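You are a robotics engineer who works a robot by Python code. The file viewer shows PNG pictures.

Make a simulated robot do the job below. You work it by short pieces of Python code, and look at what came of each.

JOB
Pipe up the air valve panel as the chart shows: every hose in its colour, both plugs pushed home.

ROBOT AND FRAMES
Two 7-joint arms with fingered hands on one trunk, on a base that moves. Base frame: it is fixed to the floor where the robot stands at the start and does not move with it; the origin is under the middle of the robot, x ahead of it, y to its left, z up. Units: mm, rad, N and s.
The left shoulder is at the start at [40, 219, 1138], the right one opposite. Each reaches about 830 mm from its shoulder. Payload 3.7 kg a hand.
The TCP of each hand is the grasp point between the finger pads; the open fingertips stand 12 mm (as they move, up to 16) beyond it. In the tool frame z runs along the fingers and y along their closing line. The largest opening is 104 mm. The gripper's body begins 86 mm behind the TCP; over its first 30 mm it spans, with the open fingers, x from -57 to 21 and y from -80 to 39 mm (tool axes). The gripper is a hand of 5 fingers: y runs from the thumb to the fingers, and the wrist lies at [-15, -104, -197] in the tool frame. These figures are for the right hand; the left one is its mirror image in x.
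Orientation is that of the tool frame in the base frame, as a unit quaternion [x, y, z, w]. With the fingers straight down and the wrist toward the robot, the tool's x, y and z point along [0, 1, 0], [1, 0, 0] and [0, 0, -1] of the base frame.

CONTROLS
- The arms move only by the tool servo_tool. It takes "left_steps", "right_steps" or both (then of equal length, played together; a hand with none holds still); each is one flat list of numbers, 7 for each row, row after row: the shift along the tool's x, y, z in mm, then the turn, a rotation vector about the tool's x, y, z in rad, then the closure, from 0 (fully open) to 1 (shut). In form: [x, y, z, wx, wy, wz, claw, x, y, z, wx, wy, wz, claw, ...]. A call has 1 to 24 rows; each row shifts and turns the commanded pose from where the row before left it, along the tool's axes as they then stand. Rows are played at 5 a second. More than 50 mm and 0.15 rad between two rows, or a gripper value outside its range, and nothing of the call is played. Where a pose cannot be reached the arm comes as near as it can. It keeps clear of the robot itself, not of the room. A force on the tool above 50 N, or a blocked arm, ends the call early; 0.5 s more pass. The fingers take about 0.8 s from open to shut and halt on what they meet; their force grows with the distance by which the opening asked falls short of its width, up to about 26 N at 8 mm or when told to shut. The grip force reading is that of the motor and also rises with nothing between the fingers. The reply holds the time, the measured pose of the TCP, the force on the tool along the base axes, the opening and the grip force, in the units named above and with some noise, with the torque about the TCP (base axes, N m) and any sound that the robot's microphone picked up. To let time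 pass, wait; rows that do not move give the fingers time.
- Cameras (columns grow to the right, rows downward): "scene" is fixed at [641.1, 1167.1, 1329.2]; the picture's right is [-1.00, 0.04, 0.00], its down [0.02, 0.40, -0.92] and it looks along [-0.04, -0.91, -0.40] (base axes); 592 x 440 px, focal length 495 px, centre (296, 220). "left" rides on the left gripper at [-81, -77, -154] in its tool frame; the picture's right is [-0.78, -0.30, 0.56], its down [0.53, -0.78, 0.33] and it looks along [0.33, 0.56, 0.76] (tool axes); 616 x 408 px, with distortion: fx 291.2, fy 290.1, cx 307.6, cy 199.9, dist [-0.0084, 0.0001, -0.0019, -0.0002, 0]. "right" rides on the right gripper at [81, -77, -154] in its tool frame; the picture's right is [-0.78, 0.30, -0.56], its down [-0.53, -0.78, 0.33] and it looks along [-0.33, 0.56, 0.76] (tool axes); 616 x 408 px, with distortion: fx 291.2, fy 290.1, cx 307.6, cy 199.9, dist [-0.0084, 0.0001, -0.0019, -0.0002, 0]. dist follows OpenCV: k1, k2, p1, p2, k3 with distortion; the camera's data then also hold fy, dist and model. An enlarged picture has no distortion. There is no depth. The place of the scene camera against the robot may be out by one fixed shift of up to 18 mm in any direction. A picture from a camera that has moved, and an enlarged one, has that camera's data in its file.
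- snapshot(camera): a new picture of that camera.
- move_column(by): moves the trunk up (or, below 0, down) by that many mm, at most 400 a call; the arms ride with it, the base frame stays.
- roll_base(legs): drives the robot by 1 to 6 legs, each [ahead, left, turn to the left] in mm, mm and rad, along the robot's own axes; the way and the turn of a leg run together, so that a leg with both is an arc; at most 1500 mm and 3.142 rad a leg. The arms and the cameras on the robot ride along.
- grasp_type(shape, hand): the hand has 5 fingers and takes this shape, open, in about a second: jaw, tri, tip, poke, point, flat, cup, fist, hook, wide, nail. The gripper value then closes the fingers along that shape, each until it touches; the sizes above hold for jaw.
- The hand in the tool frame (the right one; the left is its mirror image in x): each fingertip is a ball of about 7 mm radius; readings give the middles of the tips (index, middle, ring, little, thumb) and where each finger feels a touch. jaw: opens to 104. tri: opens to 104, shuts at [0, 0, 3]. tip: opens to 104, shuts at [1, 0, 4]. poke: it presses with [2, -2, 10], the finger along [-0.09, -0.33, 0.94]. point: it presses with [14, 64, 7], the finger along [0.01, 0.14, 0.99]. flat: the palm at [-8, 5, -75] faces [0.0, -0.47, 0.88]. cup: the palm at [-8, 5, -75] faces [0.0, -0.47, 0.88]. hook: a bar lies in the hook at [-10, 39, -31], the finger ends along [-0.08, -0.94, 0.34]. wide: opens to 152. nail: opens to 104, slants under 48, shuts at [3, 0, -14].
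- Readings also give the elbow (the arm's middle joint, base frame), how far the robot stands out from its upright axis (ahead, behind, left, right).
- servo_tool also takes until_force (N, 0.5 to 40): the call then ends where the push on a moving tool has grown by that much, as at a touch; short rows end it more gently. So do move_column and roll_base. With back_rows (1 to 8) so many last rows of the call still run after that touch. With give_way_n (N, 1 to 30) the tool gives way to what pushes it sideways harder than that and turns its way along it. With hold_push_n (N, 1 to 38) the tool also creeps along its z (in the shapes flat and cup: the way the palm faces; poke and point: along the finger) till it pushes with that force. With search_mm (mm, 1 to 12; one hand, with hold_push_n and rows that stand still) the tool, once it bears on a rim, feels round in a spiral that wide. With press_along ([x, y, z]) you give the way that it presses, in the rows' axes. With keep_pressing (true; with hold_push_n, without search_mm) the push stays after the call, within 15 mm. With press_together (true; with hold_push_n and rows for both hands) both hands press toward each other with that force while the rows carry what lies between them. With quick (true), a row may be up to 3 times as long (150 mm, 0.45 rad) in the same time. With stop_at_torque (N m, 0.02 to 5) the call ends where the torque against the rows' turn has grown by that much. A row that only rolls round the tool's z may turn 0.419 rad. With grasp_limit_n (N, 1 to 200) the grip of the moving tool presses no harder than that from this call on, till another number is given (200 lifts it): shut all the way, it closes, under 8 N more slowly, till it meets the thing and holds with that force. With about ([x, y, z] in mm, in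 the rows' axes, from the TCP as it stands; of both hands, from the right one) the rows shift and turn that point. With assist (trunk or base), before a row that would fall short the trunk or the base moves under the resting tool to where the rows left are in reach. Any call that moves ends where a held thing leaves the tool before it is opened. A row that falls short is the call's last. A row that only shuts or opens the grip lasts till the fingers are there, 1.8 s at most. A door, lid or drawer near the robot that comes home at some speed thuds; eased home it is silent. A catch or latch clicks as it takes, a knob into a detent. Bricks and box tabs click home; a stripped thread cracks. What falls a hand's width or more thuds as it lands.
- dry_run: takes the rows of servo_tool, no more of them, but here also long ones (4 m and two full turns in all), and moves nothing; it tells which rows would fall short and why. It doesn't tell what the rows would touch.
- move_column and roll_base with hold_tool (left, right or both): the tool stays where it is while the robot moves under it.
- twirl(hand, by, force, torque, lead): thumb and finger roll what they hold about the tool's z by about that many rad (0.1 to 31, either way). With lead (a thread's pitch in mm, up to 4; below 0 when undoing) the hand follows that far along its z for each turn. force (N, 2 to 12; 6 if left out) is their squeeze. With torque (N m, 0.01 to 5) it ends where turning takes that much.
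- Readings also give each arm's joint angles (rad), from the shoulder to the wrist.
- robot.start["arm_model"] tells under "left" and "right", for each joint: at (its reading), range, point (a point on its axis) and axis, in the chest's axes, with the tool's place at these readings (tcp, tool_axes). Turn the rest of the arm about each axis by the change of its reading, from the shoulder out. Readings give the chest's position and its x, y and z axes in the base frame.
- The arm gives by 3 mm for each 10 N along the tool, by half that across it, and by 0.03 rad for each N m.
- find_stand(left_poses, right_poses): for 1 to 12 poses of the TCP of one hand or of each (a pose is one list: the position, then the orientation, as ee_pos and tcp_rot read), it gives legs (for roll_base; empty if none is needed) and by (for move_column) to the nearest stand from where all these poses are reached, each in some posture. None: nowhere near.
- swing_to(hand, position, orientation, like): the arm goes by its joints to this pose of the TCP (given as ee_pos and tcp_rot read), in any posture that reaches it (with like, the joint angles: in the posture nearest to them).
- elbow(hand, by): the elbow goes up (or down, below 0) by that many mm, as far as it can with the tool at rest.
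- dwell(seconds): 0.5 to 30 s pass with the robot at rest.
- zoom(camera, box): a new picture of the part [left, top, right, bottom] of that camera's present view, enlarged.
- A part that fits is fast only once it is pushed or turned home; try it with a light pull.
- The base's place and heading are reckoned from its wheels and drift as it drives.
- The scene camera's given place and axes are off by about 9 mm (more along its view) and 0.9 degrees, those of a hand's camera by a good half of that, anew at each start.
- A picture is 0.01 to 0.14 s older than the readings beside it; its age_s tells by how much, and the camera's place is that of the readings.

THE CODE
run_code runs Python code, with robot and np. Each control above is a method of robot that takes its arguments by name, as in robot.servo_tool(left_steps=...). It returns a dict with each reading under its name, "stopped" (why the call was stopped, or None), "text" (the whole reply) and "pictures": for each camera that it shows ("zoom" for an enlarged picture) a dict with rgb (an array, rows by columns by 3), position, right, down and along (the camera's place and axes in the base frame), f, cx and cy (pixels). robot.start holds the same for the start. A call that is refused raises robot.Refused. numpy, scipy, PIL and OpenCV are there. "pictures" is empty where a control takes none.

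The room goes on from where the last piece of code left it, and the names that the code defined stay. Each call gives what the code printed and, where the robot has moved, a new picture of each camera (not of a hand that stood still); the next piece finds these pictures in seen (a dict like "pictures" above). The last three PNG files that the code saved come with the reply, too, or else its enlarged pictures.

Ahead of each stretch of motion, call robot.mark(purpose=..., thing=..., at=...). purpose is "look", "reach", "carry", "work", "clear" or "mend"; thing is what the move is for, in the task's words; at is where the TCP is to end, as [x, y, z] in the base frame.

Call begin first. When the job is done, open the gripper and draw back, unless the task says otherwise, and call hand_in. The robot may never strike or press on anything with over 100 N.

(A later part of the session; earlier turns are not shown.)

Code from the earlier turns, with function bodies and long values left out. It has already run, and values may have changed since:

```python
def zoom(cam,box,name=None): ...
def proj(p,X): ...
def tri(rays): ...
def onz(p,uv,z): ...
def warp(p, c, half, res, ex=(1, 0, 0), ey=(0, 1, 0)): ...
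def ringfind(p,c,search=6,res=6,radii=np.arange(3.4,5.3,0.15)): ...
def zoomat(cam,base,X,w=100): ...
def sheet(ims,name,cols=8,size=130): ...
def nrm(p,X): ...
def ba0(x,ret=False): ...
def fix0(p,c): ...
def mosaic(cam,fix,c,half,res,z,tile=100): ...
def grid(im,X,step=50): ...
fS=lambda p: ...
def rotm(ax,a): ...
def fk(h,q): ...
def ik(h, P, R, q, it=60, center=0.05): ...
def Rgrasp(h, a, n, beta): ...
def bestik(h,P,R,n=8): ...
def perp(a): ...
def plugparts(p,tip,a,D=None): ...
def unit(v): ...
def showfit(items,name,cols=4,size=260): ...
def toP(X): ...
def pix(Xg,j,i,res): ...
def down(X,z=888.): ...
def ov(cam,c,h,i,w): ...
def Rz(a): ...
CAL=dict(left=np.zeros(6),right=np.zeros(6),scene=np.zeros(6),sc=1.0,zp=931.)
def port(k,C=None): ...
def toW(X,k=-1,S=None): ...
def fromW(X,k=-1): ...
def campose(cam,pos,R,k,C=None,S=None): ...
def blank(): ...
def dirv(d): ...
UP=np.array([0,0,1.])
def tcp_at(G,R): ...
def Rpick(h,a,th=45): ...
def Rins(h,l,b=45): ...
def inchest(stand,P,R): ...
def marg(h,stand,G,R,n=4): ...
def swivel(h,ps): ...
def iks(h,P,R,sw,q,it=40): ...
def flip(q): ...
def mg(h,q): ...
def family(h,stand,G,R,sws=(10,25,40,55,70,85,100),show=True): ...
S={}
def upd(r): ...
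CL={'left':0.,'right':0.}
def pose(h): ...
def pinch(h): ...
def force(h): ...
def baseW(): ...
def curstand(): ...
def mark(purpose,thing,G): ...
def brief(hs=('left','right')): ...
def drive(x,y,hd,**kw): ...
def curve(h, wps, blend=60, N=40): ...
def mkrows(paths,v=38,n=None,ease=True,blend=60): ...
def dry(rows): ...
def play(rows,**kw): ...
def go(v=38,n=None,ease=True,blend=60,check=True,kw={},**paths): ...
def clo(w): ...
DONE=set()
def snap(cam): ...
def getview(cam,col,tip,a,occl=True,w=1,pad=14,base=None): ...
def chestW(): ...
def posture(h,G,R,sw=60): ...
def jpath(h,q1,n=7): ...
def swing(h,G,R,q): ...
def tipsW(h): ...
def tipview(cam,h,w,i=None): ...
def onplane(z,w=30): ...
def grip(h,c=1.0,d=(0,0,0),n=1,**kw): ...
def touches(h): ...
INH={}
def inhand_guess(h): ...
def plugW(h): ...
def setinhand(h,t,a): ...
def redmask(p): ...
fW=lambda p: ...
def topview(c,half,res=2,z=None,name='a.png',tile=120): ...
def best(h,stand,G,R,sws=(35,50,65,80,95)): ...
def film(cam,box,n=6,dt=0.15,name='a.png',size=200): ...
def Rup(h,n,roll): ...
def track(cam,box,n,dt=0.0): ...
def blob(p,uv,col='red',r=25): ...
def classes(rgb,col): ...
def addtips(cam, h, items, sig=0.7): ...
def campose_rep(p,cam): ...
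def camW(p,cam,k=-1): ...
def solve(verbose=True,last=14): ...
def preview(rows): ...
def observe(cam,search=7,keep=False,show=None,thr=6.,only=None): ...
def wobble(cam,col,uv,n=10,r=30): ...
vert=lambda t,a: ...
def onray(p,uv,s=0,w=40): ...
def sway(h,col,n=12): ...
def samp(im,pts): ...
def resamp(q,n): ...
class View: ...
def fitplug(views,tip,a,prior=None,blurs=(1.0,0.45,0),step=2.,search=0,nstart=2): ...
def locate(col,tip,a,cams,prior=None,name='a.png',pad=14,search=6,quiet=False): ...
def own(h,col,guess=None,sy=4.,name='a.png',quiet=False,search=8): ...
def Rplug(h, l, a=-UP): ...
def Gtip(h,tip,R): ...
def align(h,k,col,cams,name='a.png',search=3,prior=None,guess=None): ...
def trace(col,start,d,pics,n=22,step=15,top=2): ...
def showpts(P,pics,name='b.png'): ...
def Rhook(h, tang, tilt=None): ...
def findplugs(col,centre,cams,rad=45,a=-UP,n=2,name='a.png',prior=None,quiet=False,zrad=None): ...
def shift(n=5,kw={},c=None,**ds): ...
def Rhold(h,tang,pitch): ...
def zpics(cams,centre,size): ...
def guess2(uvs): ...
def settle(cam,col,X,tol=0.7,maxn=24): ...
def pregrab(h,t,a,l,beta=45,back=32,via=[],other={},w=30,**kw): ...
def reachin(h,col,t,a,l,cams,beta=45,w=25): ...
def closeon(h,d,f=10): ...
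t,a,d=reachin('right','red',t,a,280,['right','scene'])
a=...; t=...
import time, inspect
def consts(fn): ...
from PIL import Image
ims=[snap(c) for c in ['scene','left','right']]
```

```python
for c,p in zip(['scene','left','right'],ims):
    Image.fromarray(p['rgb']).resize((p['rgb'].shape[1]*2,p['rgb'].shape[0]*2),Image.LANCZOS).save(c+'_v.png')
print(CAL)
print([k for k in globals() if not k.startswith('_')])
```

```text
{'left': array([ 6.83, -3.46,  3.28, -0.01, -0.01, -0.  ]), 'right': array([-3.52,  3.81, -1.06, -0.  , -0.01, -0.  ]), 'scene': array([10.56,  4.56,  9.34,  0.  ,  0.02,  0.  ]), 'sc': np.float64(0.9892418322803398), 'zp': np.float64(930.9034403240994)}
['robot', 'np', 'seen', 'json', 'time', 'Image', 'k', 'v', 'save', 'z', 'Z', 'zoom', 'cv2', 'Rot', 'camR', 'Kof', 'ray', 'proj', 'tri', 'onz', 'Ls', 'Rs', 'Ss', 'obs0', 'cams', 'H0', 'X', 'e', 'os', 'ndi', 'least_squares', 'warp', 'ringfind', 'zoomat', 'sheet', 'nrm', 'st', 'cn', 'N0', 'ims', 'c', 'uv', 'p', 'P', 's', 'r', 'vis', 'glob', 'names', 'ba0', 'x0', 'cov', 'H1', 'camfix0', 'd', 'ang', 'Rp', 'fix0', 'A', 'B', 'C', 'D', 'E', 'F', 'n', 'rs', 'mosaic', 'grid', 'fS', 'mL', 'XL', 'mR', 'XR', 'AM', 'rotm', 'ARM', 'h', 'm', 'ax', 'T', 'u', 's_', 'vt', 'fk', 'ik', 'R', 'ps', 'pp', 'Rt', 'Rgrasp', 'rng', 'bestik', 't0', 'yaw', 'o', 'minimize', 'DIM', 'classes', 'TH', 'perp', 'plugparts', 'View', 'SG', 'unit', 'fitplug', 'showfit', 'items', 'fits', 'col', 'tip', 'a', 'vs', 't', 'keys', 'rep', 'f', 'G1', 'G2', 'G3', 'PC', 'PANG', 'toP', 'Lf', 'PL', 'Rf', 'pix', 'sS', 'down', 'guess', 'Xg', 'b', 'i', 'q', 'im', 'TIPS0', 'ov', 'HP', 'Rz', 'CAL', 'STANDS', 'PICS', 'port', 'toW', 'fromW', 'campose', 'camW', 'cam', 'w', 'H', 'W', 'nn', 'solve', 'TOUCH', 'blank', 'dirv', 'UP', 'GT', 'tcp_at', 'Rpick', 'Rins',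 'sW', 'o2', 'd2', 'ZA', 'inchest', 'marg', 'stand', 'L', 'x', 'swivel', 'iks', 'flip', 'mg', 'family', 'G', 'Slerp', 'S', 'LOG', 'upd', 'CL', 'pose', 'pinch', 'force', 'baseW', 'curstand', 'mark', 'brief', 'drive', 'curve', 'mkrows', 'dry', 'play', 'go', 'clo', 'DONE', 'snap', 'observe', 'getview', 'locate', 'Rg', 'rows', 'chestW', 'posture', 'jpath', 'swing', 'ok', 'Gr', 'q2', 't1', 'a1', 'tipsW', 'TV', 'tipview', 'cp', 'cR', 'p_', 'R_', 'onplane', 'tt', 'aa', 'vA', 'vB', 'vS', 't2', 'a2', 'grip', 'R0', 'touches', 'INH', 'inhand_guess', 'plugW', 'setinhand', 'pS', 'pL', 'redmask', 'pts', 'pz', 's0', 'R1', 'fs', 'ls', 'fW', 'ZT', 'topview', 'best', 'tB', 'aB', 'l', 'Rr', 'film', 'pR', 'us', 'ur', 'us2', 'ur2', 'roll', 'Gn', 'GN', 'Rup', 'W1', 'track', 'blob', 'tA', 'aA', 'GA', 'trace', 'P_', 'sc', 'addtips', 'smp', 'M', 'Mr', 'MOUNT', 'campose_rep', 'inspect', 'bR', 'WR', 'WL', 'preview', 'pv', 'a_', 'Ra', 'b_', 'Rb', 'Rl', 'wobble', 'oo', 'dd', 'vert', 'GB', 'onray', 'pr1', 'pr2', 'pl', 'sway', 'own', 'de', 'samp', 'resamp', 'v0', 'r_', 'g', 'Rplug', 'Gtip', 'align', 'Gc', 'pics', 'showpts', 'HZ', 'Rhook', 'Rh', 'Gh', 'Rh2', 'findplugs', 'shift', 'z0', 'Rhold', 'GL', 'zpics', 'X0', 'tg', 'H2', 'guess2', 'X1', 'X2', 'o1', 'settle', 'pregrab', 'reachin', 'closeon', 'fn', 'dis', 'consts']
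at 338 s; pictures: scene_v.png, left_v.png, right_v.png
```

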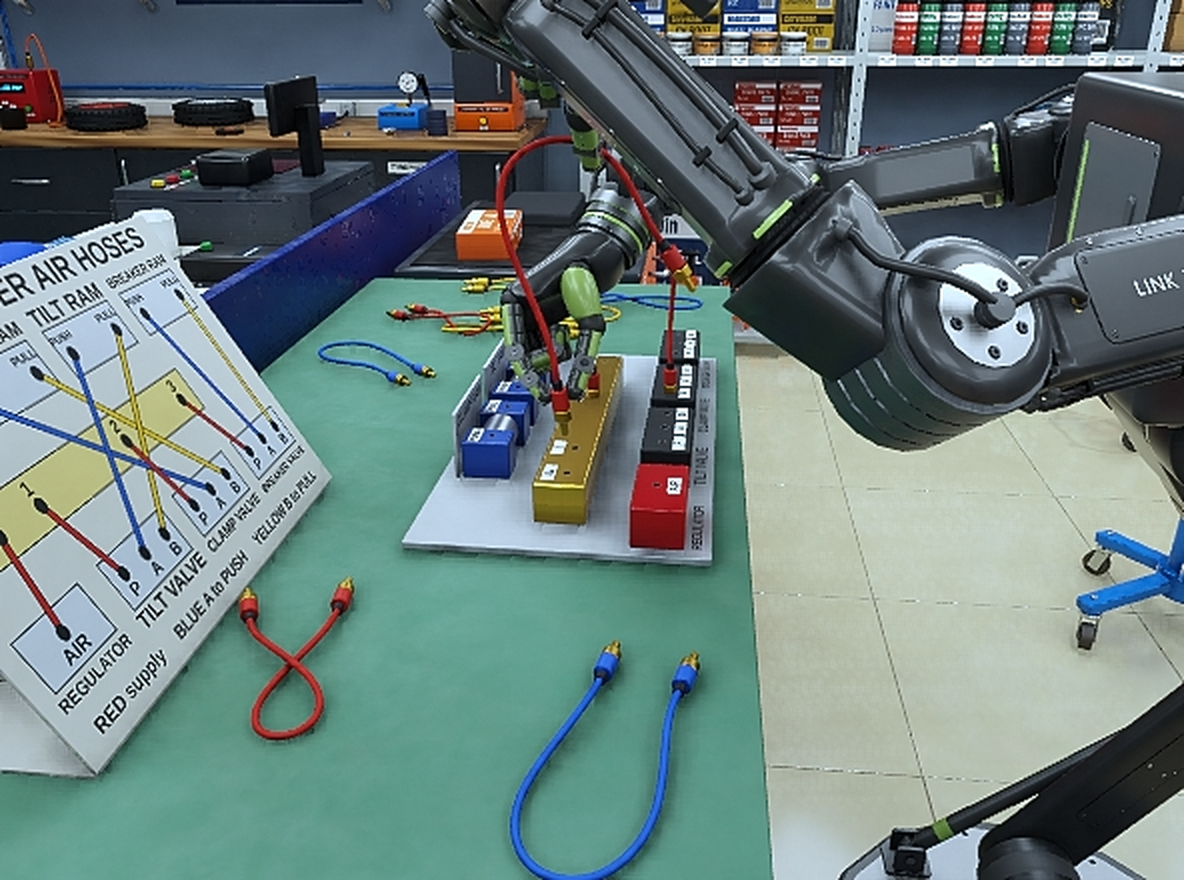

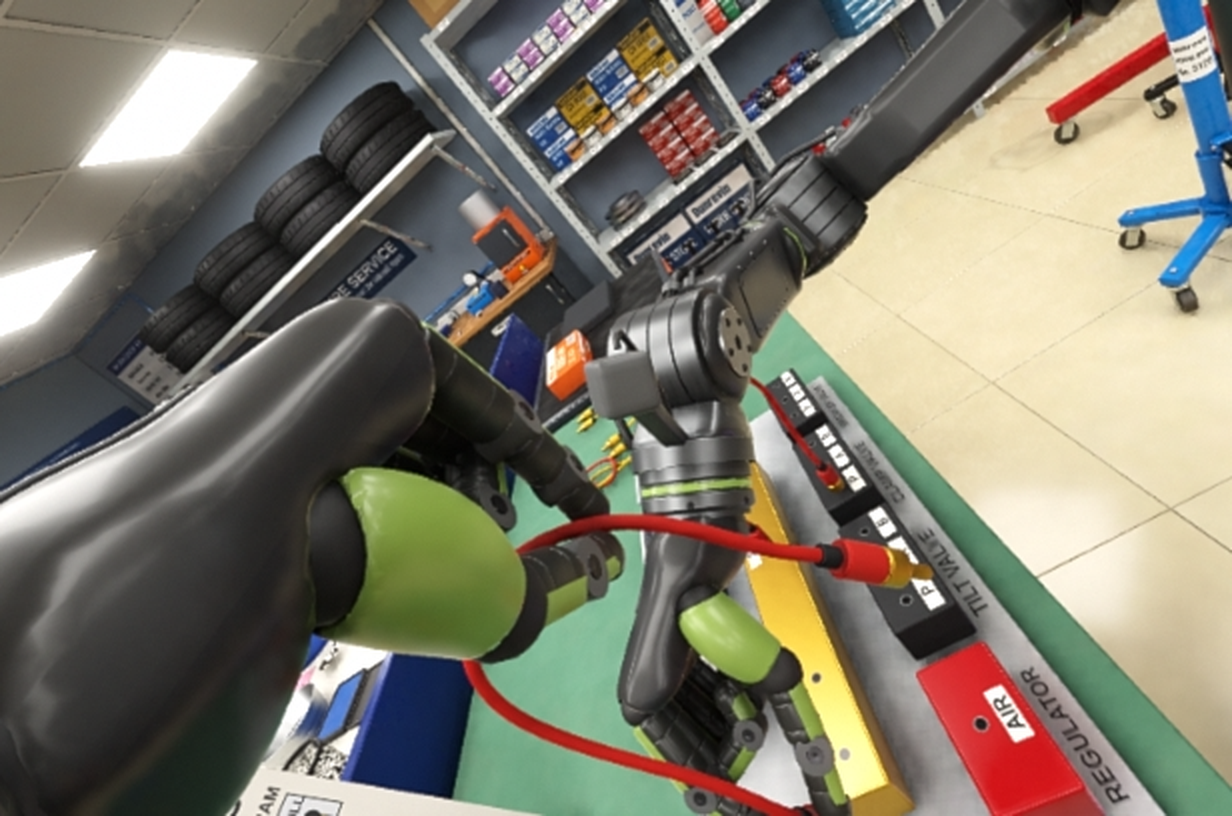

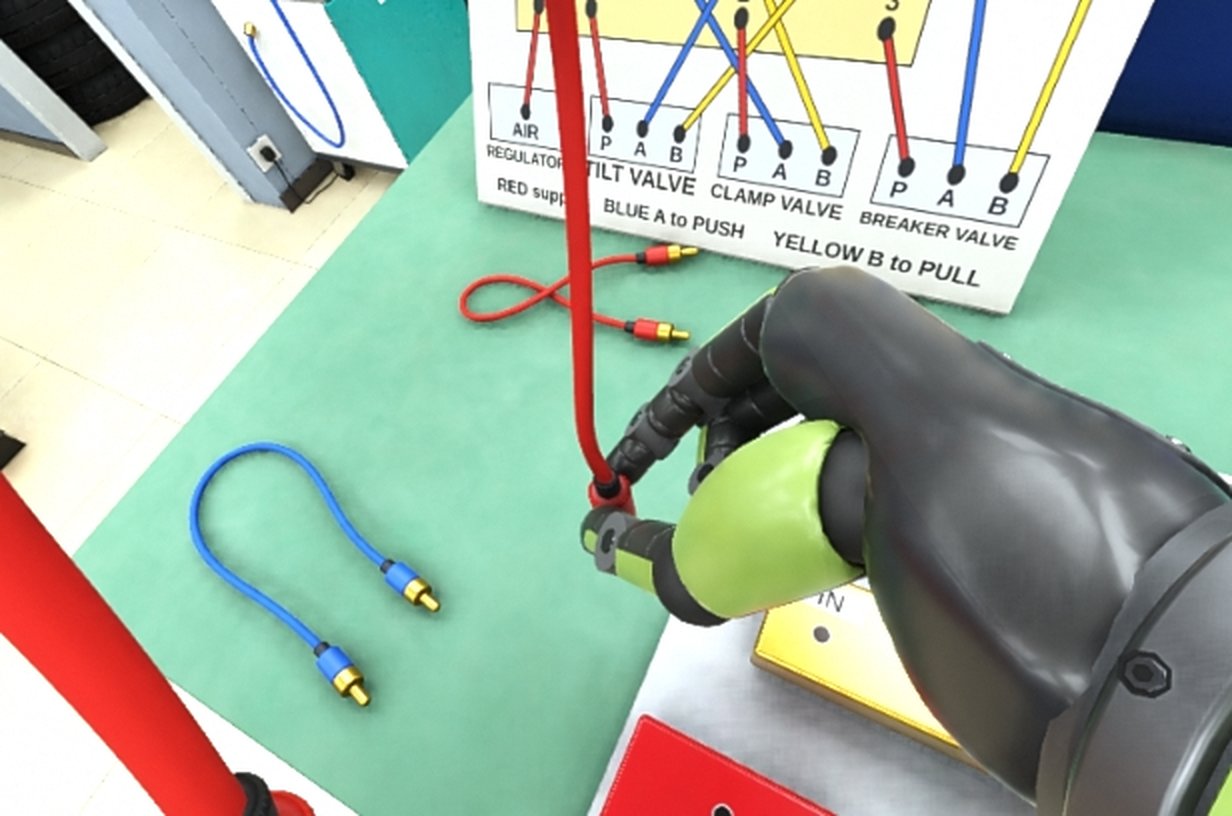

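```python
t,a=plugW('right'); print(t,a)
t,a=locate('red',t,a,['scene','right'],search=2)
setinhand('right',t,a)
Rr=Rplug('right',262); Gr=Gtip('right',port('IN')+UP*7,Rr)
d=pinch('left')-pinch('right'); GL=Gr+Rz(np.radians(-15))@d; Rl=Rhold('left',-12,30)
print(Gr,GL, 'wrist',tcp_at(Gr,Rr)+Rr@np.array([-15,-104,-197]))
print(best('right',curstand(),Gr,Rr),best('left',curstand(),GL,Rl))
rows=mkrows({'right':[(Gr+UP*22,Rr,1),(Gr,Rr,1)],'left':[(GL+UP*22,Rl,1),(GL,Rl,1)]},v=22)
print(len(rows['right']),dry(rows))
```

```text
[  70.14  330.76 1003.94] [-0.13 -0.02 -0.99]
tip [  70.1  330.7 1004. ] a [-0.13 -0.02 -0.99] G [  74.1  331.3 1034.7] az 189 scores [345, 193]
right in hand: tip [-21.5   0.5  28.8] a [-0.68  0.    0.73] beta 43.2 s 33.1 axis off [1.2 0.4 1.1]
[ 81.53 249.11 971.03] [  51.57  247.27 1157.73] wrist [ -42.08  117.14 1107.21]
(0.78, 80) (0.47, 65)
9 every row is in reach
at 338 s; pictures: scene, a.png
```

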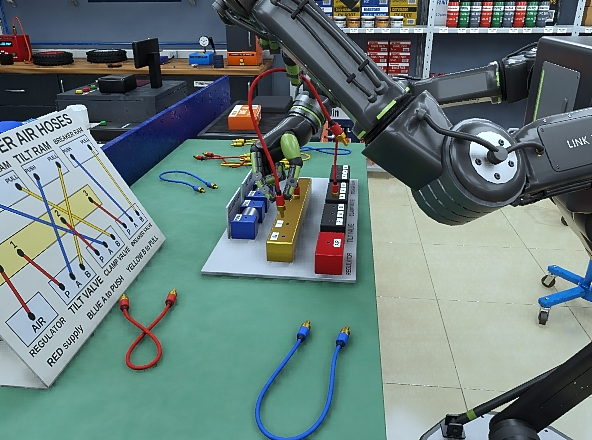

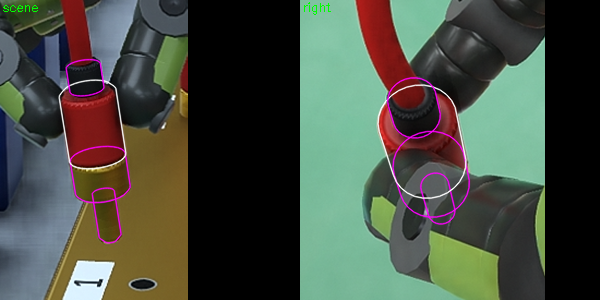

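```python
mark('carry','red hose plug to manifold IN',Gr)
r=play(rows); brief(); print(touches('right'))
t,a=align('right','IN','red',['scene','left','right']); setinhand('right',t,a)
```

```text
left joints allow a turn about the tool's z of: [0.524, -3.84] | right joints allow a turn about the tool's z of: [1.396, -2.967]
left G [  53.5  244.6 1155.6] F [-0.7 -0.6 -0.1] w 3.1 gf 3.5 elb [-137.  506. 1136.] q [ 1.33  0.41 -0.65  1.1   2.05 -1.66 -0.98]
right G [ 81.2 248.  971.7] F [-0.3  0.9  0.6] w 14.7 gf 10.2 elb [-150. -156. 1063.] q [ 1.13  0.4  -1.27  1.75  0.56 -1.01  1.8 ]
['right_fingertips: [[0.3, 10.9, 2.3], [-8.9, -2.1, -57.5], [-25.2, -4.5, -64.9], [-36.6, -5.4, -69.6], [-0.3, -12.4, 1.8]]', 'right_touch: [[2.1, 6.6, 3.0], -, -, -, [2.3, -6.7, 3.2]]']
left ports 3 offset [2.08 0.82] spread [0.29 0.19]
right ports 1 offset [ 0.27 -1.29] spread [0. 0.]
['scene ring 8.9 [-0.1  0.1]'] tip-port [-0.02 -0.16  7.11] a [ 0.   -0.01 -1.  ] scores [297, 91, 182]
right in hand: tip [-21.2   0.6  29.8] a [-0.69  0.    0.72] beta 44.0 s 33.6 axis off [2.2 0.5 2.1]
at 341 s; pictures: scene, right, left, z.png, a.png
```

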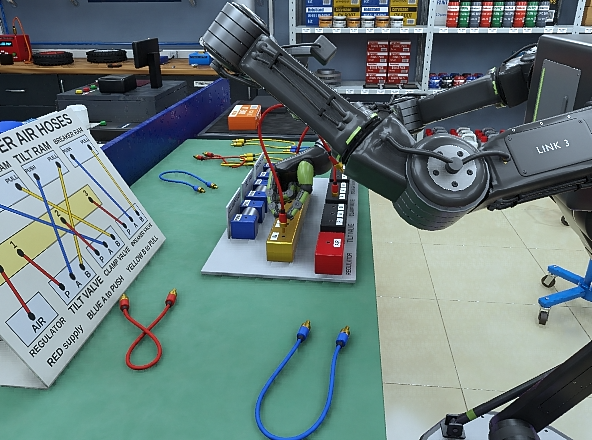

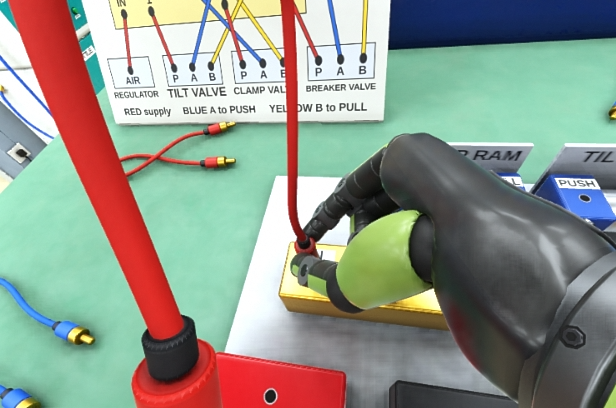

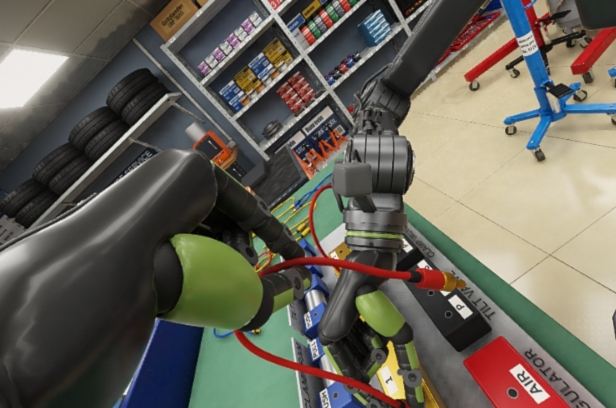

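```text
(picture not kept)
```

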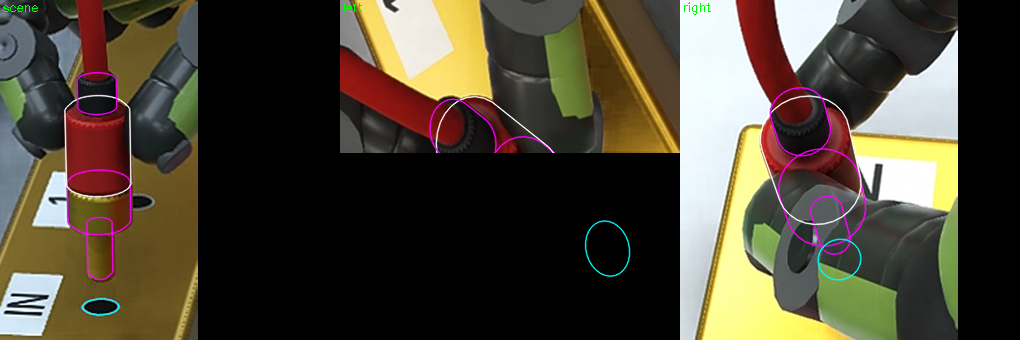

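```python
def enter(h,k,t):
    X=port(k); d=X+UP*2.5-t; R=pose(h)[1]; rows=np.zeros((8,7)); rows[:2,:3]=R.T@d/2; rows[2:,:3]=R.T@np.array([0,0,-11/6]); rows[:,6]=1
    r=play({h:rows},until_force=5); tt=plugW(h)[0]-X; print('enter',r['stopped'],tt.round(1),force(h).round(1),'snap' in r['text']); return tt[2]
def press(h,k,dz=13):
    r=shift(8,kw=dict(until_force=18,grasp_limit_n=13),**{h:[0,0,-dz]}); sn=[l for l in r['text'].split('\n') if 'snap' in l or 'click' in l]
    print('press',r['stopped'],(plugW(h)[0]-port(k)).round(1),force(h).round(1),sn); return bool(sn)
def tug(h,k):
    f=force(h)[2]; r=shift(4,kw=dict(until_force=float(f+4.5)),**{h:[0,0,(f+3.5)*0.7]}); print('pull',r['stopped'],(plugW(h)[0]-port(k)).round(1),force(h).round(1)); return force(h)[2]
def home(h,k,t,what):
    mark('work','push '+what+' home',pinch(h)+port(k)-t-UP*12.7)
    z=enter(h,k,t)
    if z>-3.5: print('not entered'); return False
    if not press(h,k,dz=float(np.clip(z+19.5,9,14))): return False
    tug(h,k); brief([h]); print(touches(h)); return True
ok=home('right','IN',t,'red plug in manifold IN')
t,a=align('right','IN','red',['scene','right'],search=5)
```

```text
enter None [ 0.9  1.  -7.3] [ 0.7 -0.1  3.6] False
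press None [  2.3  -1.9 -12.2] [-1.4 -1.5 13.8] []
right ports 2 offset [ 1.51 -2.38] spread [0.09 0.11]
[] tip-port [-0.06 -0.08 -8.94] a [-0.05 -0.03 -1.  ] scores [268, 166]
at 345 s; pictures: scene, right, z.png, a.png
```

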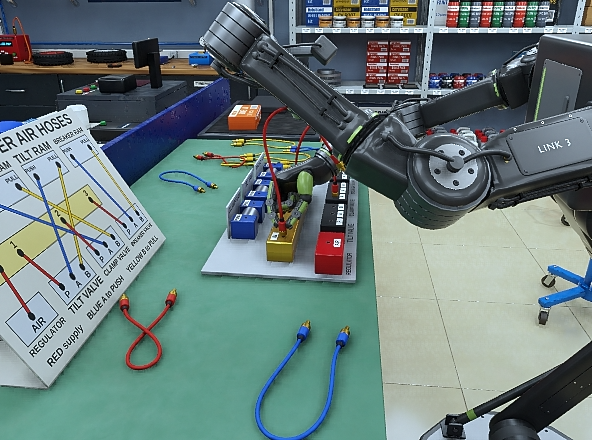

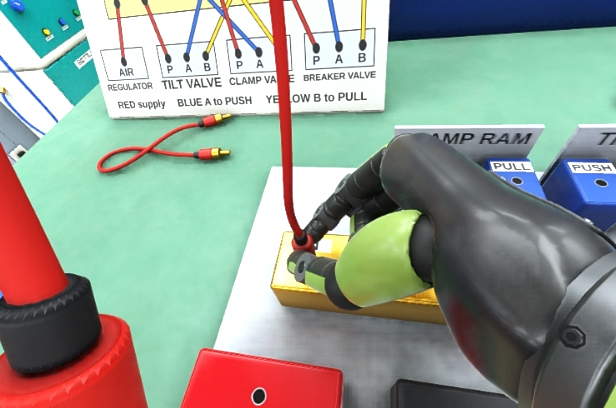

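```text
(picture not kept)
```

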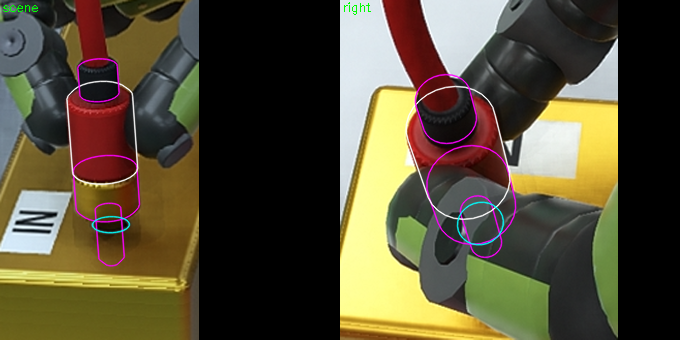

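```python
brief(); print(touches('right')); setinhand('right',t,a); print(S['text'] if 'text' in S else S.keys())
```

```text
right joints allow a turn about the tool's z of: [2.618, -2.793]
left G [  50.8  246.4 1157.8] F [-0.5 -0.6 -1. ] w 3.0 gf 2.9 elb [-140.  507. 1130.] q [ 1.33  0.41 -0.65  1.1   2.05 -1.66 -0.99]
right G [ 83.2 246.  952.3] F [-1.4 -1.5 13.8] w 13.5 gf 12.8 elb [-160. -156. 1050.] q [ 1.08  0.4  -1.27  1.72  0.51 -0.96  1.79]
['right_fingertips: [[0.3, 10.9, 2.3], [-8.8, -2.8, -57.6], [-25.2, -4.5, -64.9], [-36.6, -5.4, -69.6], [3.0, -9.9, 2.3]]', 'right_touch: [[1.6, 6.7, 3.1], -, -, -, [3.9, -6.8, 3.1]]']
right in hand: tip [-17.8  -2.   28.4] a [-0.72 -0.05  0.7 ] beta 45.8 s 30.2 axis off [ 3.8 -0.5  3.9]
dict_keys(['stopped', 't', 'left_ee_pos', 'left_tcp_rot', 'left_ft_force', 'left_torque', 'left_grip_width', 'left_finger_force', 'left_shape', 'left_fingertips', 'left_joint angles', 'left_elbow', 'right_ee_pos', 'right_tcp_rot', 'right_ft_force', 'right_torque', 'right_grip_width', 'right_finger_force', 'right_shape', 'right_fingertips', 'right_joint angles', 'right_elbow', 'trunk travel left (down, up)', 'robot x, y, heading', 'stands out', 'chest position', 'chest axes', 'arm_model', "left joints allow a turn about the tool's z of", 'stopped in row 10 (left hand)', 'left_mean force', 'left_touch', 'right_mean force', 'stopped in row 6 (left hand)', 'heard', 'stopped in row 24 (left hand)', 'stopped in row 5 (left hand)', "right joints allow a turn about the tool's z of", 'right_touch', 'stopped in row 8 (right hand)'])
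at 345 s; pictures: none, as the robot has not moved
```

```python
r=shift(5,right=[-1.6,0,-5],kw=dict(until_force=7,grasp_limit_n=14)); print(r['stopped'],[l for l in r['text'].split('\n') if 'snap' in l or 'click' in l]); brief(['right']); print(touches('right'))
t,a=align('right','IN','red',['scene','right'],search=5,guess=(port('IN')-UP*11,-UP))
```

```text
None ['heard: snap']
right joints allow a turn about the tool's z of: [2.618, -2.793] | heard: snap
right G [ 82.2 246.4 947.1] F [-0.3 -2.6 12.6] w 14.0 gf 14.4 elb [-161. -154. 1046.] q [ 1.07  0.4  -1.27  1.72  0.49 -0.96  1.8 ]
['right_fingertips: [[1.7, 10.9, 2.5], [-8.8, -2.8, -57.6], [-25.2, -4.5, -64.9], [-36.6, -5.4, -69.6], [-0.2, -11.0, 2.1]]', 'right_touch: [[2.9, 6.9, 2.9], -, -, -, [2.2, -5.9, 2.4]]']
right ports 1 offset [ 0.86 -1.74] spread [0. 0.]
[] tip-port [ -0.02  -0.42 -13.09] a [-0.02 -0.03 -1.  ] scores [281, 190]
at 346 s; pictures: scene, right, z.png, a.png
```

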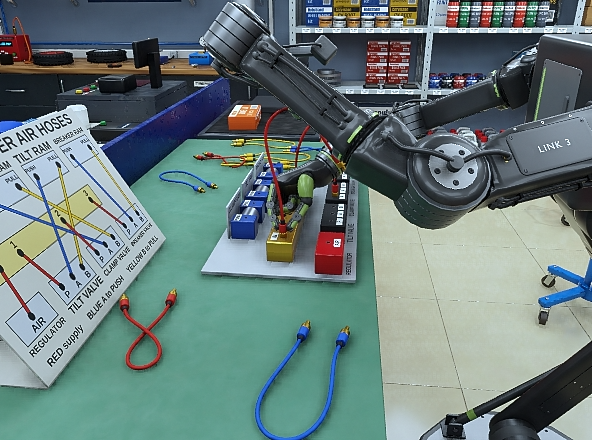

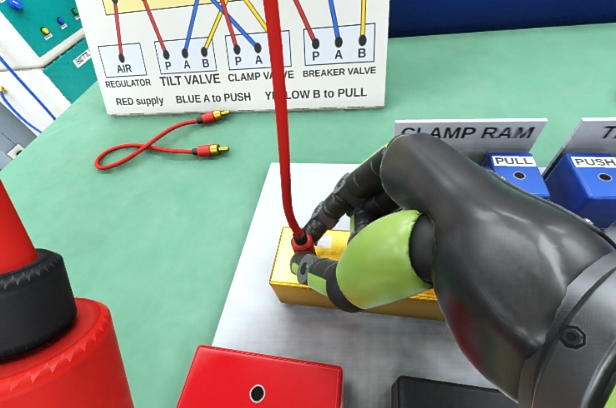

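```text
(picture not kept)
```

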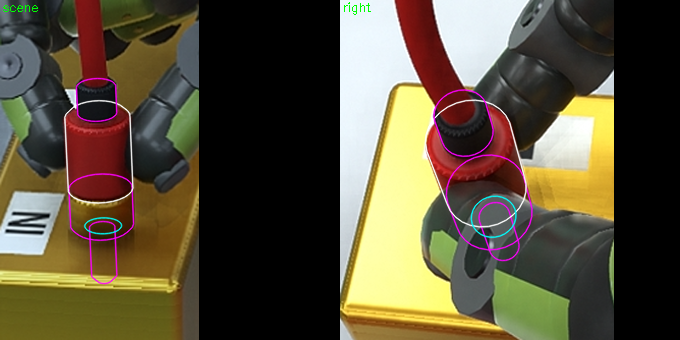

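```python
tug('right','IN'); print(touches('right'))
t,a=align('right','IN','red',['scene','right'],search=3,guess=(port('IN')-UP*12.7,-UP))
c=pinch('left')+Rz(np.radians(-12))@np.array([-57,-7,-76]); print(c)
p=snap('left'); pw=camW(p,'left'); print(proj(pw,c)); 
Image.fromarray(p['rgb']).resize((1232,816),Image.LANCZOS).save('b.png')
```

```text
pull None [ -2.1   2.1 -12. ] [ 0.4 -1.2 -0.2]
['right_fingertips: [[1.7, 10.9, 2.5], [-8.8, -2.8, -57.6], [-25.2, -4.5, -64.9], [-36.6, -5.4, -69.6], [-0.2, -11.2, 2.0]]', 'right_touch: [[1.9, 7.4, 4.3], -, -, -, [0.4, -6.0, 2.9]]']
right ports 1 offset [0.73 0.18] spread [0. 0.]
[] tip-port [  0.1   -0.23 -13.33] a [ 0.   -0.01 -1.  ] scores [294, 193]
[  -3.97  250.22 1079.76]
[428.34 280.91]
at 348 s; pictures: scene, z.png, a.png, b.png
```

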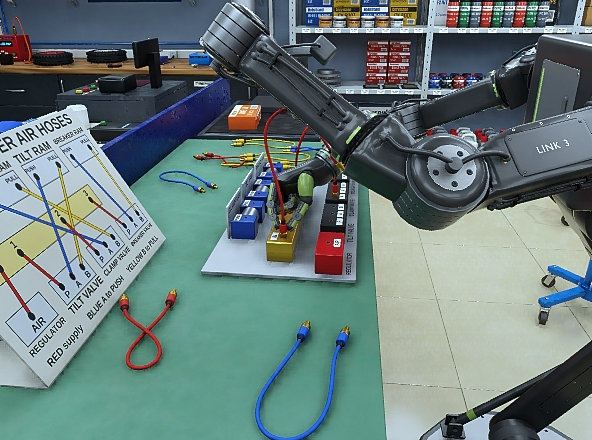

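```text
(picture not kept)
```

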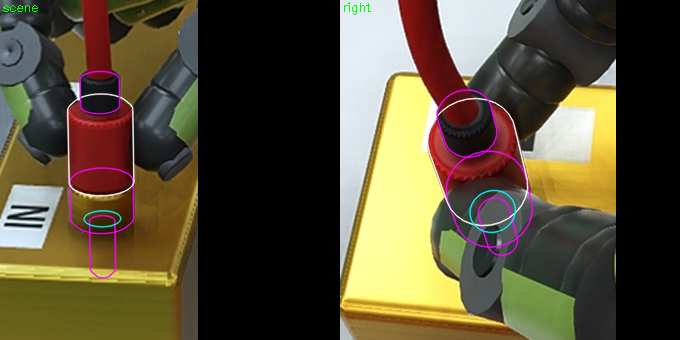

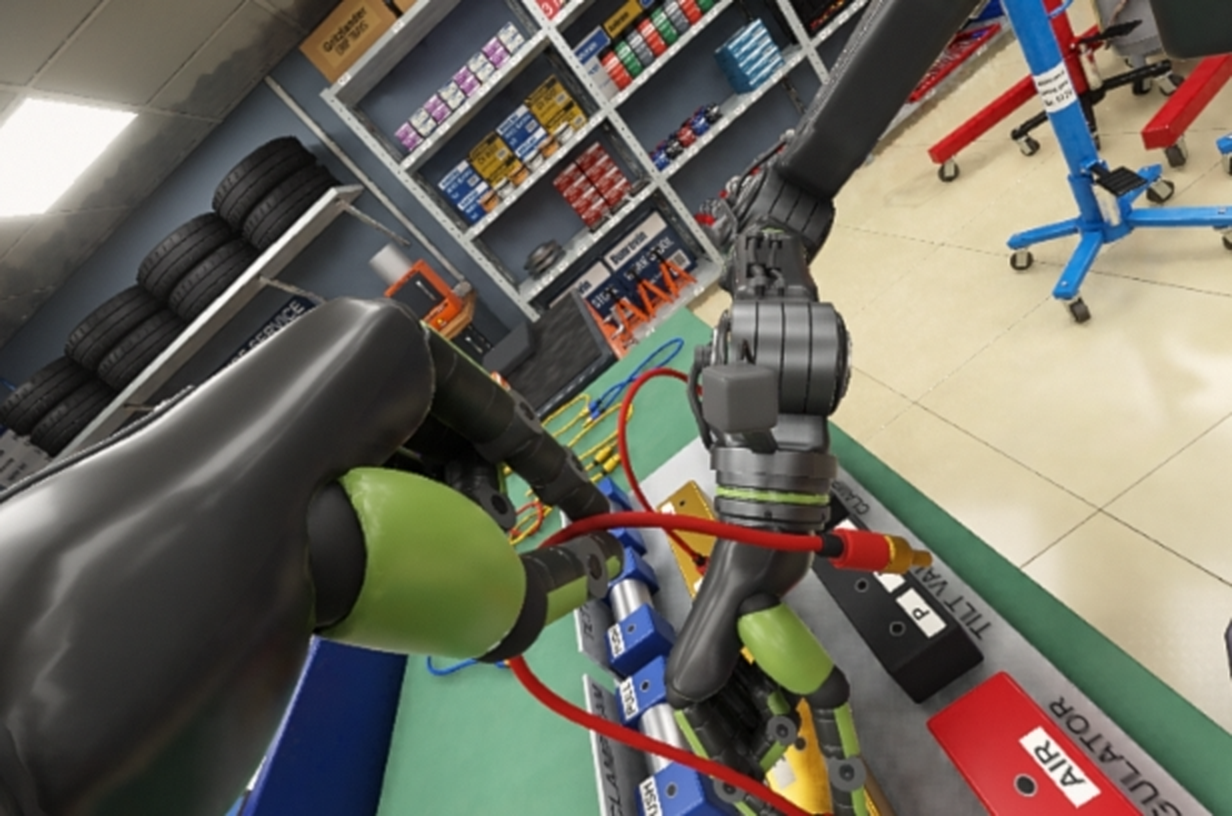

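```python
def tug(h,k):
    f=force(h)[2]; r=shift(4 if f>3 else 2,kw=dict(until_force=float(max(f,0)+4.5)),**{h:[0,0,(f+3.5)*0.9]}); print('pull',r['stopped'],(plugW(h)[0]-port(k)).round(1),force(h).round(1)); return force(h)[2]
tug('right','IN')
t,a=align('right','IN','red',['scene'],search=2,guess=(port('IN')-UP*12.7,-UP),prior=lambda t,a:3000*np.sum((a+UP)**2)+np.sum((t-port('IN'))[:2]**2))
GL=np.array([38,254,1130.]); Rl=pose('left')[1]
a2=unit([-0.45,0.06,-0.89]); G2=GL+np.array([-50,4,-72]); R2=Rgrasp('right',a2,dirv(262),np.radians(45))
G0=pinch('right'); R0=pose('right')[1]
print(best('right',curstand(),G2,R2))
rows=mkrows({'right':[(G0+dirv(262)*45+UP*22,R0,clo(30)),(G2+dirv(262)*50,R2,clo(32))],'left':[(pinch('left'),Rl,1),(GL,Rl,1)]},v=30)
print(len(rows['right']),dry(rows))
for G,R in [(G0,R0),(G2+dirv(262)*50,R2),(G2,R2)]: print('cam',tcp_at(G,R)+R@np.array([81,-77,-154]),'wrist',tcp_at(G,R)+R@np.array([-15,-104,-197]))
rows2=mkrows({'right':[(G0+dirv(262)*45+UP*22,R0,clo(30)),(G2+dirv(262)*50,R2,clo(32)),(G2,R2,clo(30))],'left':[(pinch('left'),Rl,1),(GL,Rl,1),(GL,Rl,1)]},v=30);print(dry(rows2))
```

```text
pull None [-4.1  2.1 -9. ] [-1.  -1.7 -3.1]
[] tip-port [ -0.08  -0.54 -13.49] a [-0.   -0.02 -1.  ] scores [298]
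(0.66, 80)
9 every row is in reach
cam [  -3.23  210.9  1122.67] wrist [ -43.8   116.18 1088.39]
cam [ -18.37  154.33 1243.37] wrist [ -72.61   62.57 1222.54]
cam [ -11.42  203.84 1243.37] wrist [ -65.65  112.09 1222.54]
every row is in reach
at 349 s; pictures: scene, a.png
```

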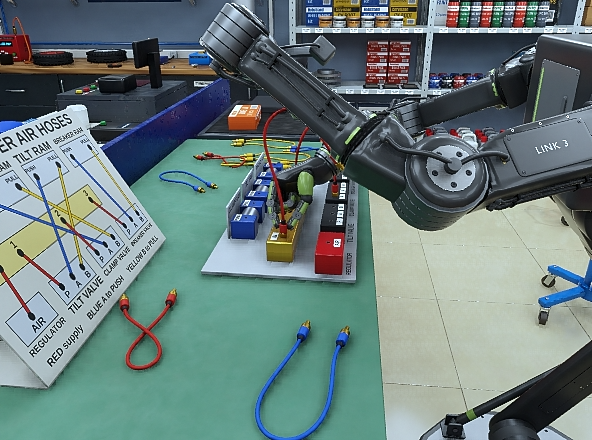

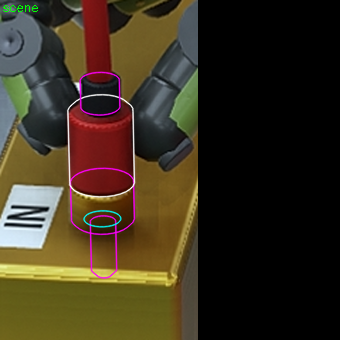

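```python
def letgo(h,k):
    DONE.add(k); INH.pop(h,None)
    return np.array([[0,0,0,0,0,0,c_] for c_ in (clo(20),clo(27))],float)
def withopen(h,k,paths,**kw):
    # open in two rows, then follow the paths
    c0=CL[h]; CL[h]=clo(27); rows=mkrows(paths,**kw); CL[h]=c0
    o={}
    for g,a in rows.items():
        pre=np.zeros((2,7)); pre[:,6]=CL[g]
        if g==h: pre[:,6]=[clo(20),clo(27)]
        o[g]=np.r_[pre,a]
    t=dry(o)
    if not t.startswith('every row is in reach'): raise Exception(t)
    DONE.add(k); INH.pop(h,None); r=play(o); brief(list(paths)); return r
mark('reach','second plug of the red AIR-IN hose',G2+dirv(262)*48)
r=withopen('right','IN',{'right':[(G0+dirv(262)*36+UP*26,R0,clo(30)),(G2+dirv(262)*48,R2,clo(32))],'left':[(pinch('left'),Rl,1),(GL,Rl,1)]},v=30)
o=findplugs('red',G2,['left','right'],rad=35,a=a2,n=1)
```

```text
left joints allow a turn about the tool's z of: [0.698, -4.189] | right joints allow a turn about the tool's z of: [2.094, -4.189]
right G [ -16.4  210.  1057.5] F [-0.3  0.1 -0.4] w 34.0 gf 0.0 elb [-154. -201. 1110.] q [ 1.27  0.54 -1.09  1.97  1.2  -1.32  1.91]
left G [  35.6  255.2 1130.4] F [ 0.7 -0.5 -0.6] w 3.0 gf 2.5 elb [-154.  526. 1110.] q [ 1.24  0.48 -0.65  1.22  2.07 -1.62 -0.99]
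G [ -21.3  258.  1051.6] tip [ -38.5  259.5 1025.8] a [-0.55  0.05 -0.83] scores [396, 289] coarse 3.79
at 353 s; pictures: scene, right, left, a.png
```

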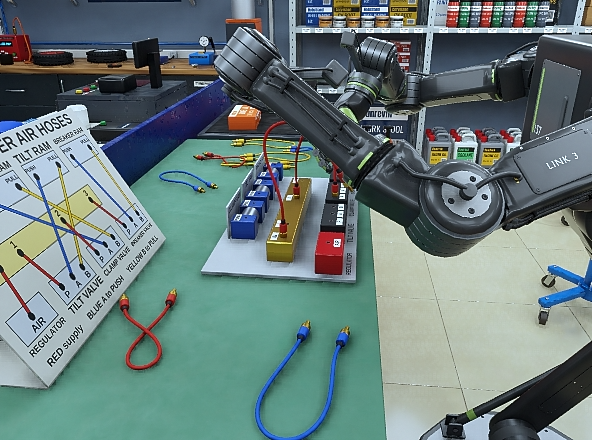

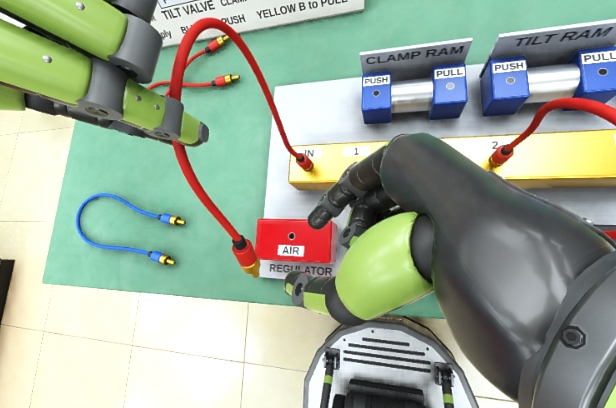

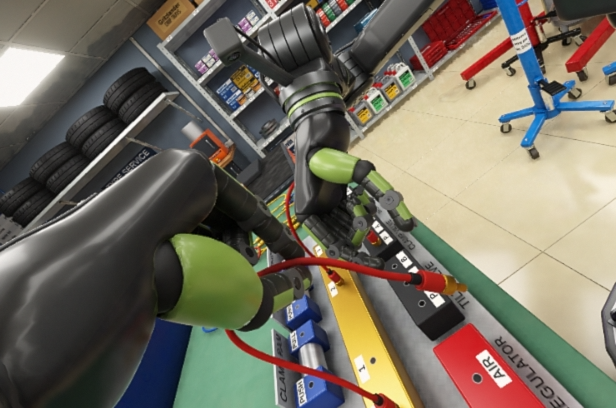

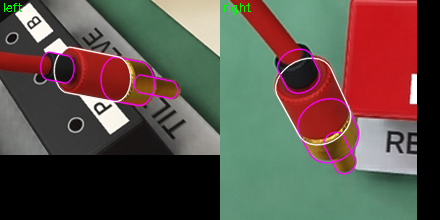

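```python
t,a=o[0][:2]
print(best('right',curstand(),t-a*31,Rgrasp('right',a,dirv(262),np.radians(45))))
mark('reach','second plug of the red AIR-IN hose',t-a*31)
t,a,d=reachin('right','red',t,a,262,['left','right']); print(d)
```

```text
(0.71, 80)
right joints allow a turn about the tool's z of: [1.745, -4.014]
right G [ -22.   259.9 1049.9] F [ 0.1  0.2 -0.2] w 26.8 gf 0.1 elb [-135. -148. 1112.] q [ 1.29  0.38 -1.11  1.83  1.25 -1.37  1.94]
tip [ -39.5  259.3 1026.2] a [-0.57  0.05 -0.82] G [ -21.9  257.7 1051.6] az 175 scores [446, 158]
stereo offsets lateral -2.3 y -0.6 along -1.6
right offset lateral -1.2 y 1.3 along -1.8 a [-0.56  0.03 -0.83] score 365
['right_fingertips: [[1.5, 19.1, 3.6], [-9.1, -3.9, -47.0], [-25.5, -7.0, -56.0], [-36.3, -7.5, -61.6], [0.0, -20.2, 3.6]]']
[ 0.61 -1.78  1.4 ]
at 355 s; pictures: scene, right, b.png, a.png
```

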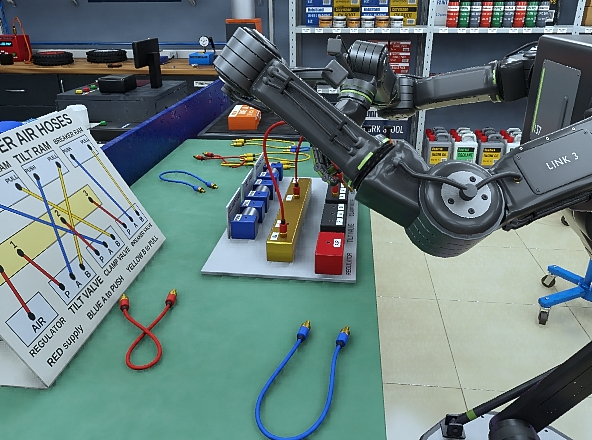

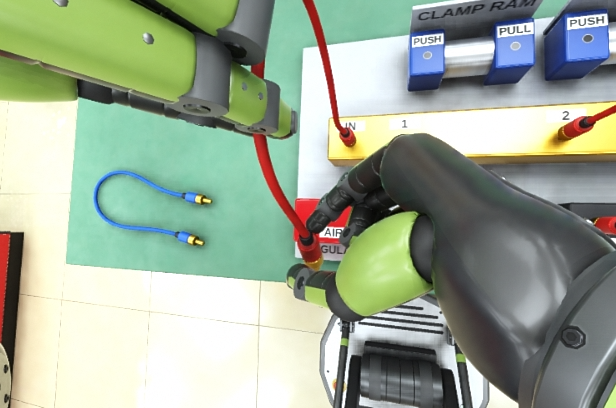

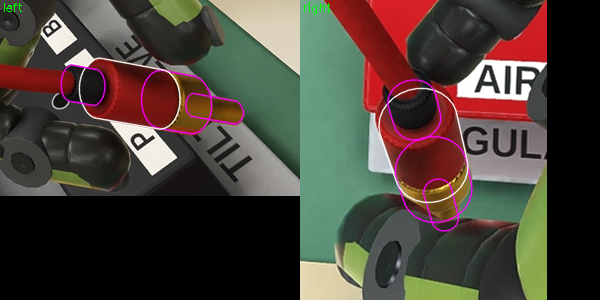

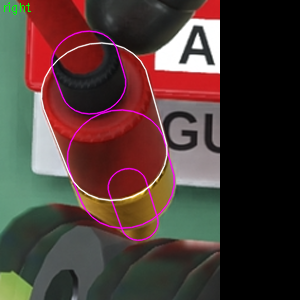

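```python
closeon('right',np.array([0.6,-0.8,1.3]))
t,a=locate('red',t,a,['left','right'],search=3,name='b.png'); setinhand('right',t,a)
t2,a2,de,c2=own('right','red',(t,a),search=0,sy=0.7); setinhand('right',t2,a2)
```

```text
right joints allow a turn about the tool's z of: [1.745, -4.014]
right G [ -21.1  260.3 1050.4] F [ 0.5 -0.5  0.1] w 14.3 gf 9.8 elb [-133. -150. 1114.] q [ 1.29  0.38 -1.11  1.83  1.25 -1.37  1.94]
['right_fingertips: [[1.1, 12.1, 3.8], [-8.8, -2.9, -56.6], [-25.8, -5.4, -64.0], [-36.6, -6.1, -70.8], [0.4, -10.9, 1.5]]', 'right_touch: [[1.0, 8.6, 3.1], -, -, -, [1.0, -6.2, 3.1]]']
tip [ -39.1  261.3 1026.8] a [-0.59  0.06 -0.81] G [ -20.8  259.3 1051.8] az 174 scores [373, 132]
right in hand: tip [-21.5  -1.8  23.9] a [-0.7  -0.05  0.71] beta 44.8 s 29.6 axis off [-0.6 -0.5 -0.7]
right offset lateral -0.6 y 0.4 along -3.3 a [-0.53  0.07 -0.84] score 200
right in hand: tip [-19.7   1.1  23. ] a [-0.69  0.02  0.72] beta 44.0 s 27.7 axis off [-0.4  0.5 -0.4]
at 357 s; pictures: scene, right, b.png, a.png
```

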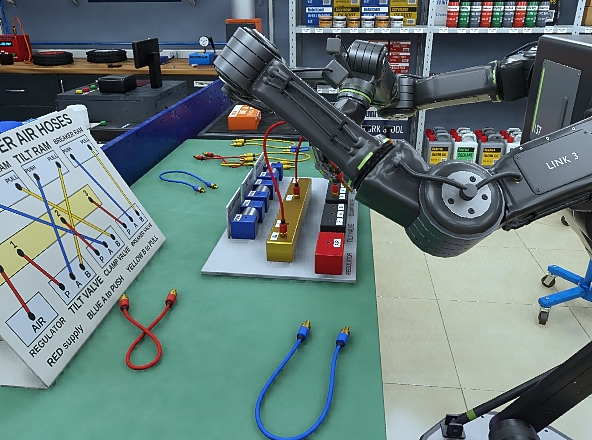

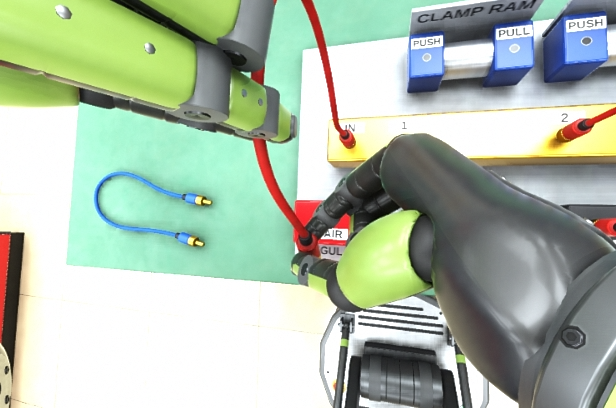

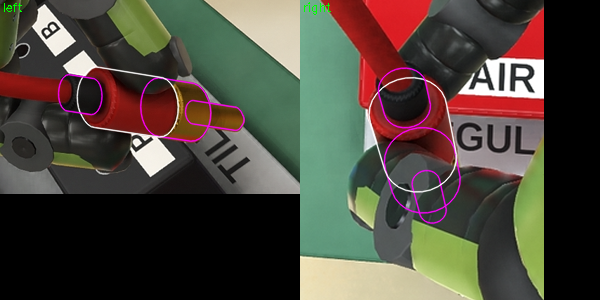

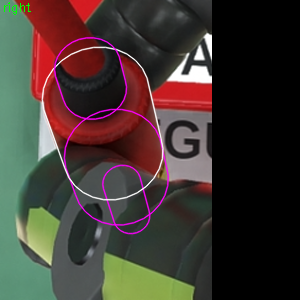

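```python
setinhand('right',(t+t2)/2,unit(a+a2))
Rr=Rplug('right',262); Gr=Gtip('right',port('AIR')+UP*7,Rr)
GL0=pinch('left'); Rl=pose('left')[1]; GL1=GL0-Rl[:,2]*55; GL2=np.array([130,400,1130.]); Rl2=Rhold('left',15,25)
def seq(*parts):
    hs=set().union(*[p.keys() for p in parts]); out={h:[] for h in hs}; c=dict(CL)
    for p in parts:
        n=len(next(iter(p.values())))
        for h in hs:
            if h in p: out[h].append(p[h]); c[h]=p[h][-1,6]
            else: x=np.zeros((n,7)); x[:,6]=c[h]; out[h].append(x)
    return {h:np.vstack(v) for h,v in out.items()}
def still(h,cs): x=np.zeros((len(cs),7)); x[:,6]=cs; return {h:x}
def delay(a,k,n,c0):
    pre=np.zeros((k,7)); pre[:,6]=c0; post=np.zeros((max(0,n-k-len(a)),7)); post[:,6]=a[-1,6]; return np.r_[pre,a,post]
c0=CL['left']; CL['left']=clo(40); rl=mkrows({'left':[(GL1,Rl,clo(44)),(GL2,Rl2,clo(34))]},v=28)['left']; CL['left']=c0
rl=np.r_[still('left',[clo(20),clo(40)])['left'],rl]
rr=mkrows({'right':[(Gr+UP*25,Rr,1),(Gr,Rr,1)]},v=26)['right']
n=max(len(rl),len(rr)+5); rows={'left':delay(rl,0,n,1),'right':delay(rr,5,n,1)}
print(n,dry(rows),best('right',curstand(),Gr,Rr))
if dry(rows).startswith('every'):
    mark('carry','red hose plug to regulator AIR',Gr); r=play(rows); brief(); print(touches('right'))
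    t,a=align('right','AIR','red',['scene','left','right']); setinhand('right',t,a)
```

```text
right in hand: tip [-20.6  -0.3  23.4] a [-0.7  -0.01  0.71] beta 44.4 s 28.6 axis off [-0.6 -0.  -0.5]
16 every row is in reach (0.51, 35)
left joints allow a turn about the tool's z of: [0.349, -3.316] | right joints allow a turn about the tool's z of: [1.745, -6.283]
left G [ 131.   401.6 1129.8] F [ 0.   1.6 -0.6] w 35.6 gf 0.0 elb [-170.  568. 1147.] q [ 1.36  0.64 -0.66  0.92  1.91 -1.57 -1.03]
right G [ -0.5 262.2 969.1] F [-0.2 -0.7 -0.1] w 14.5 gf 10.0 elb [-156. -164. 1062.] q [ 1.13  0.43 -1.38  2.03  0.4  -1.17  2.04]
['right_fingertips: [[1.1, 12.1, 3.8], [-7.0, -1.7, -58.6], [-25.7, -4.3, -64.6], [-37.2, -4.6, -70.2], [0.6, -12.2, 2.1]]', 'right_touch: [[0.7, 7.1, 2.9], -, -, -, [0.3, -5.8, 3.2]]']
right ports 2 offset [-2.05 -0.58] spread [0.01 0.24]
['scene ring 9.8 [-0.1  0.1]', 'left ring 9.4 [ 0.1 -0.3]'] tip-port [-0.16 -3.58  7.89] a [-0.05 -0.01 -1.  ] scores [324, 258, 143]
right in hand: tip [-21.1  -0.1  25.2] a [-0.71 -0.06  0.7 ] beta 45.1 s 30.2 axis off [0.3 1.7 0.4]
at 362 s; pictures: scene, right, left, z.png, a.png
```

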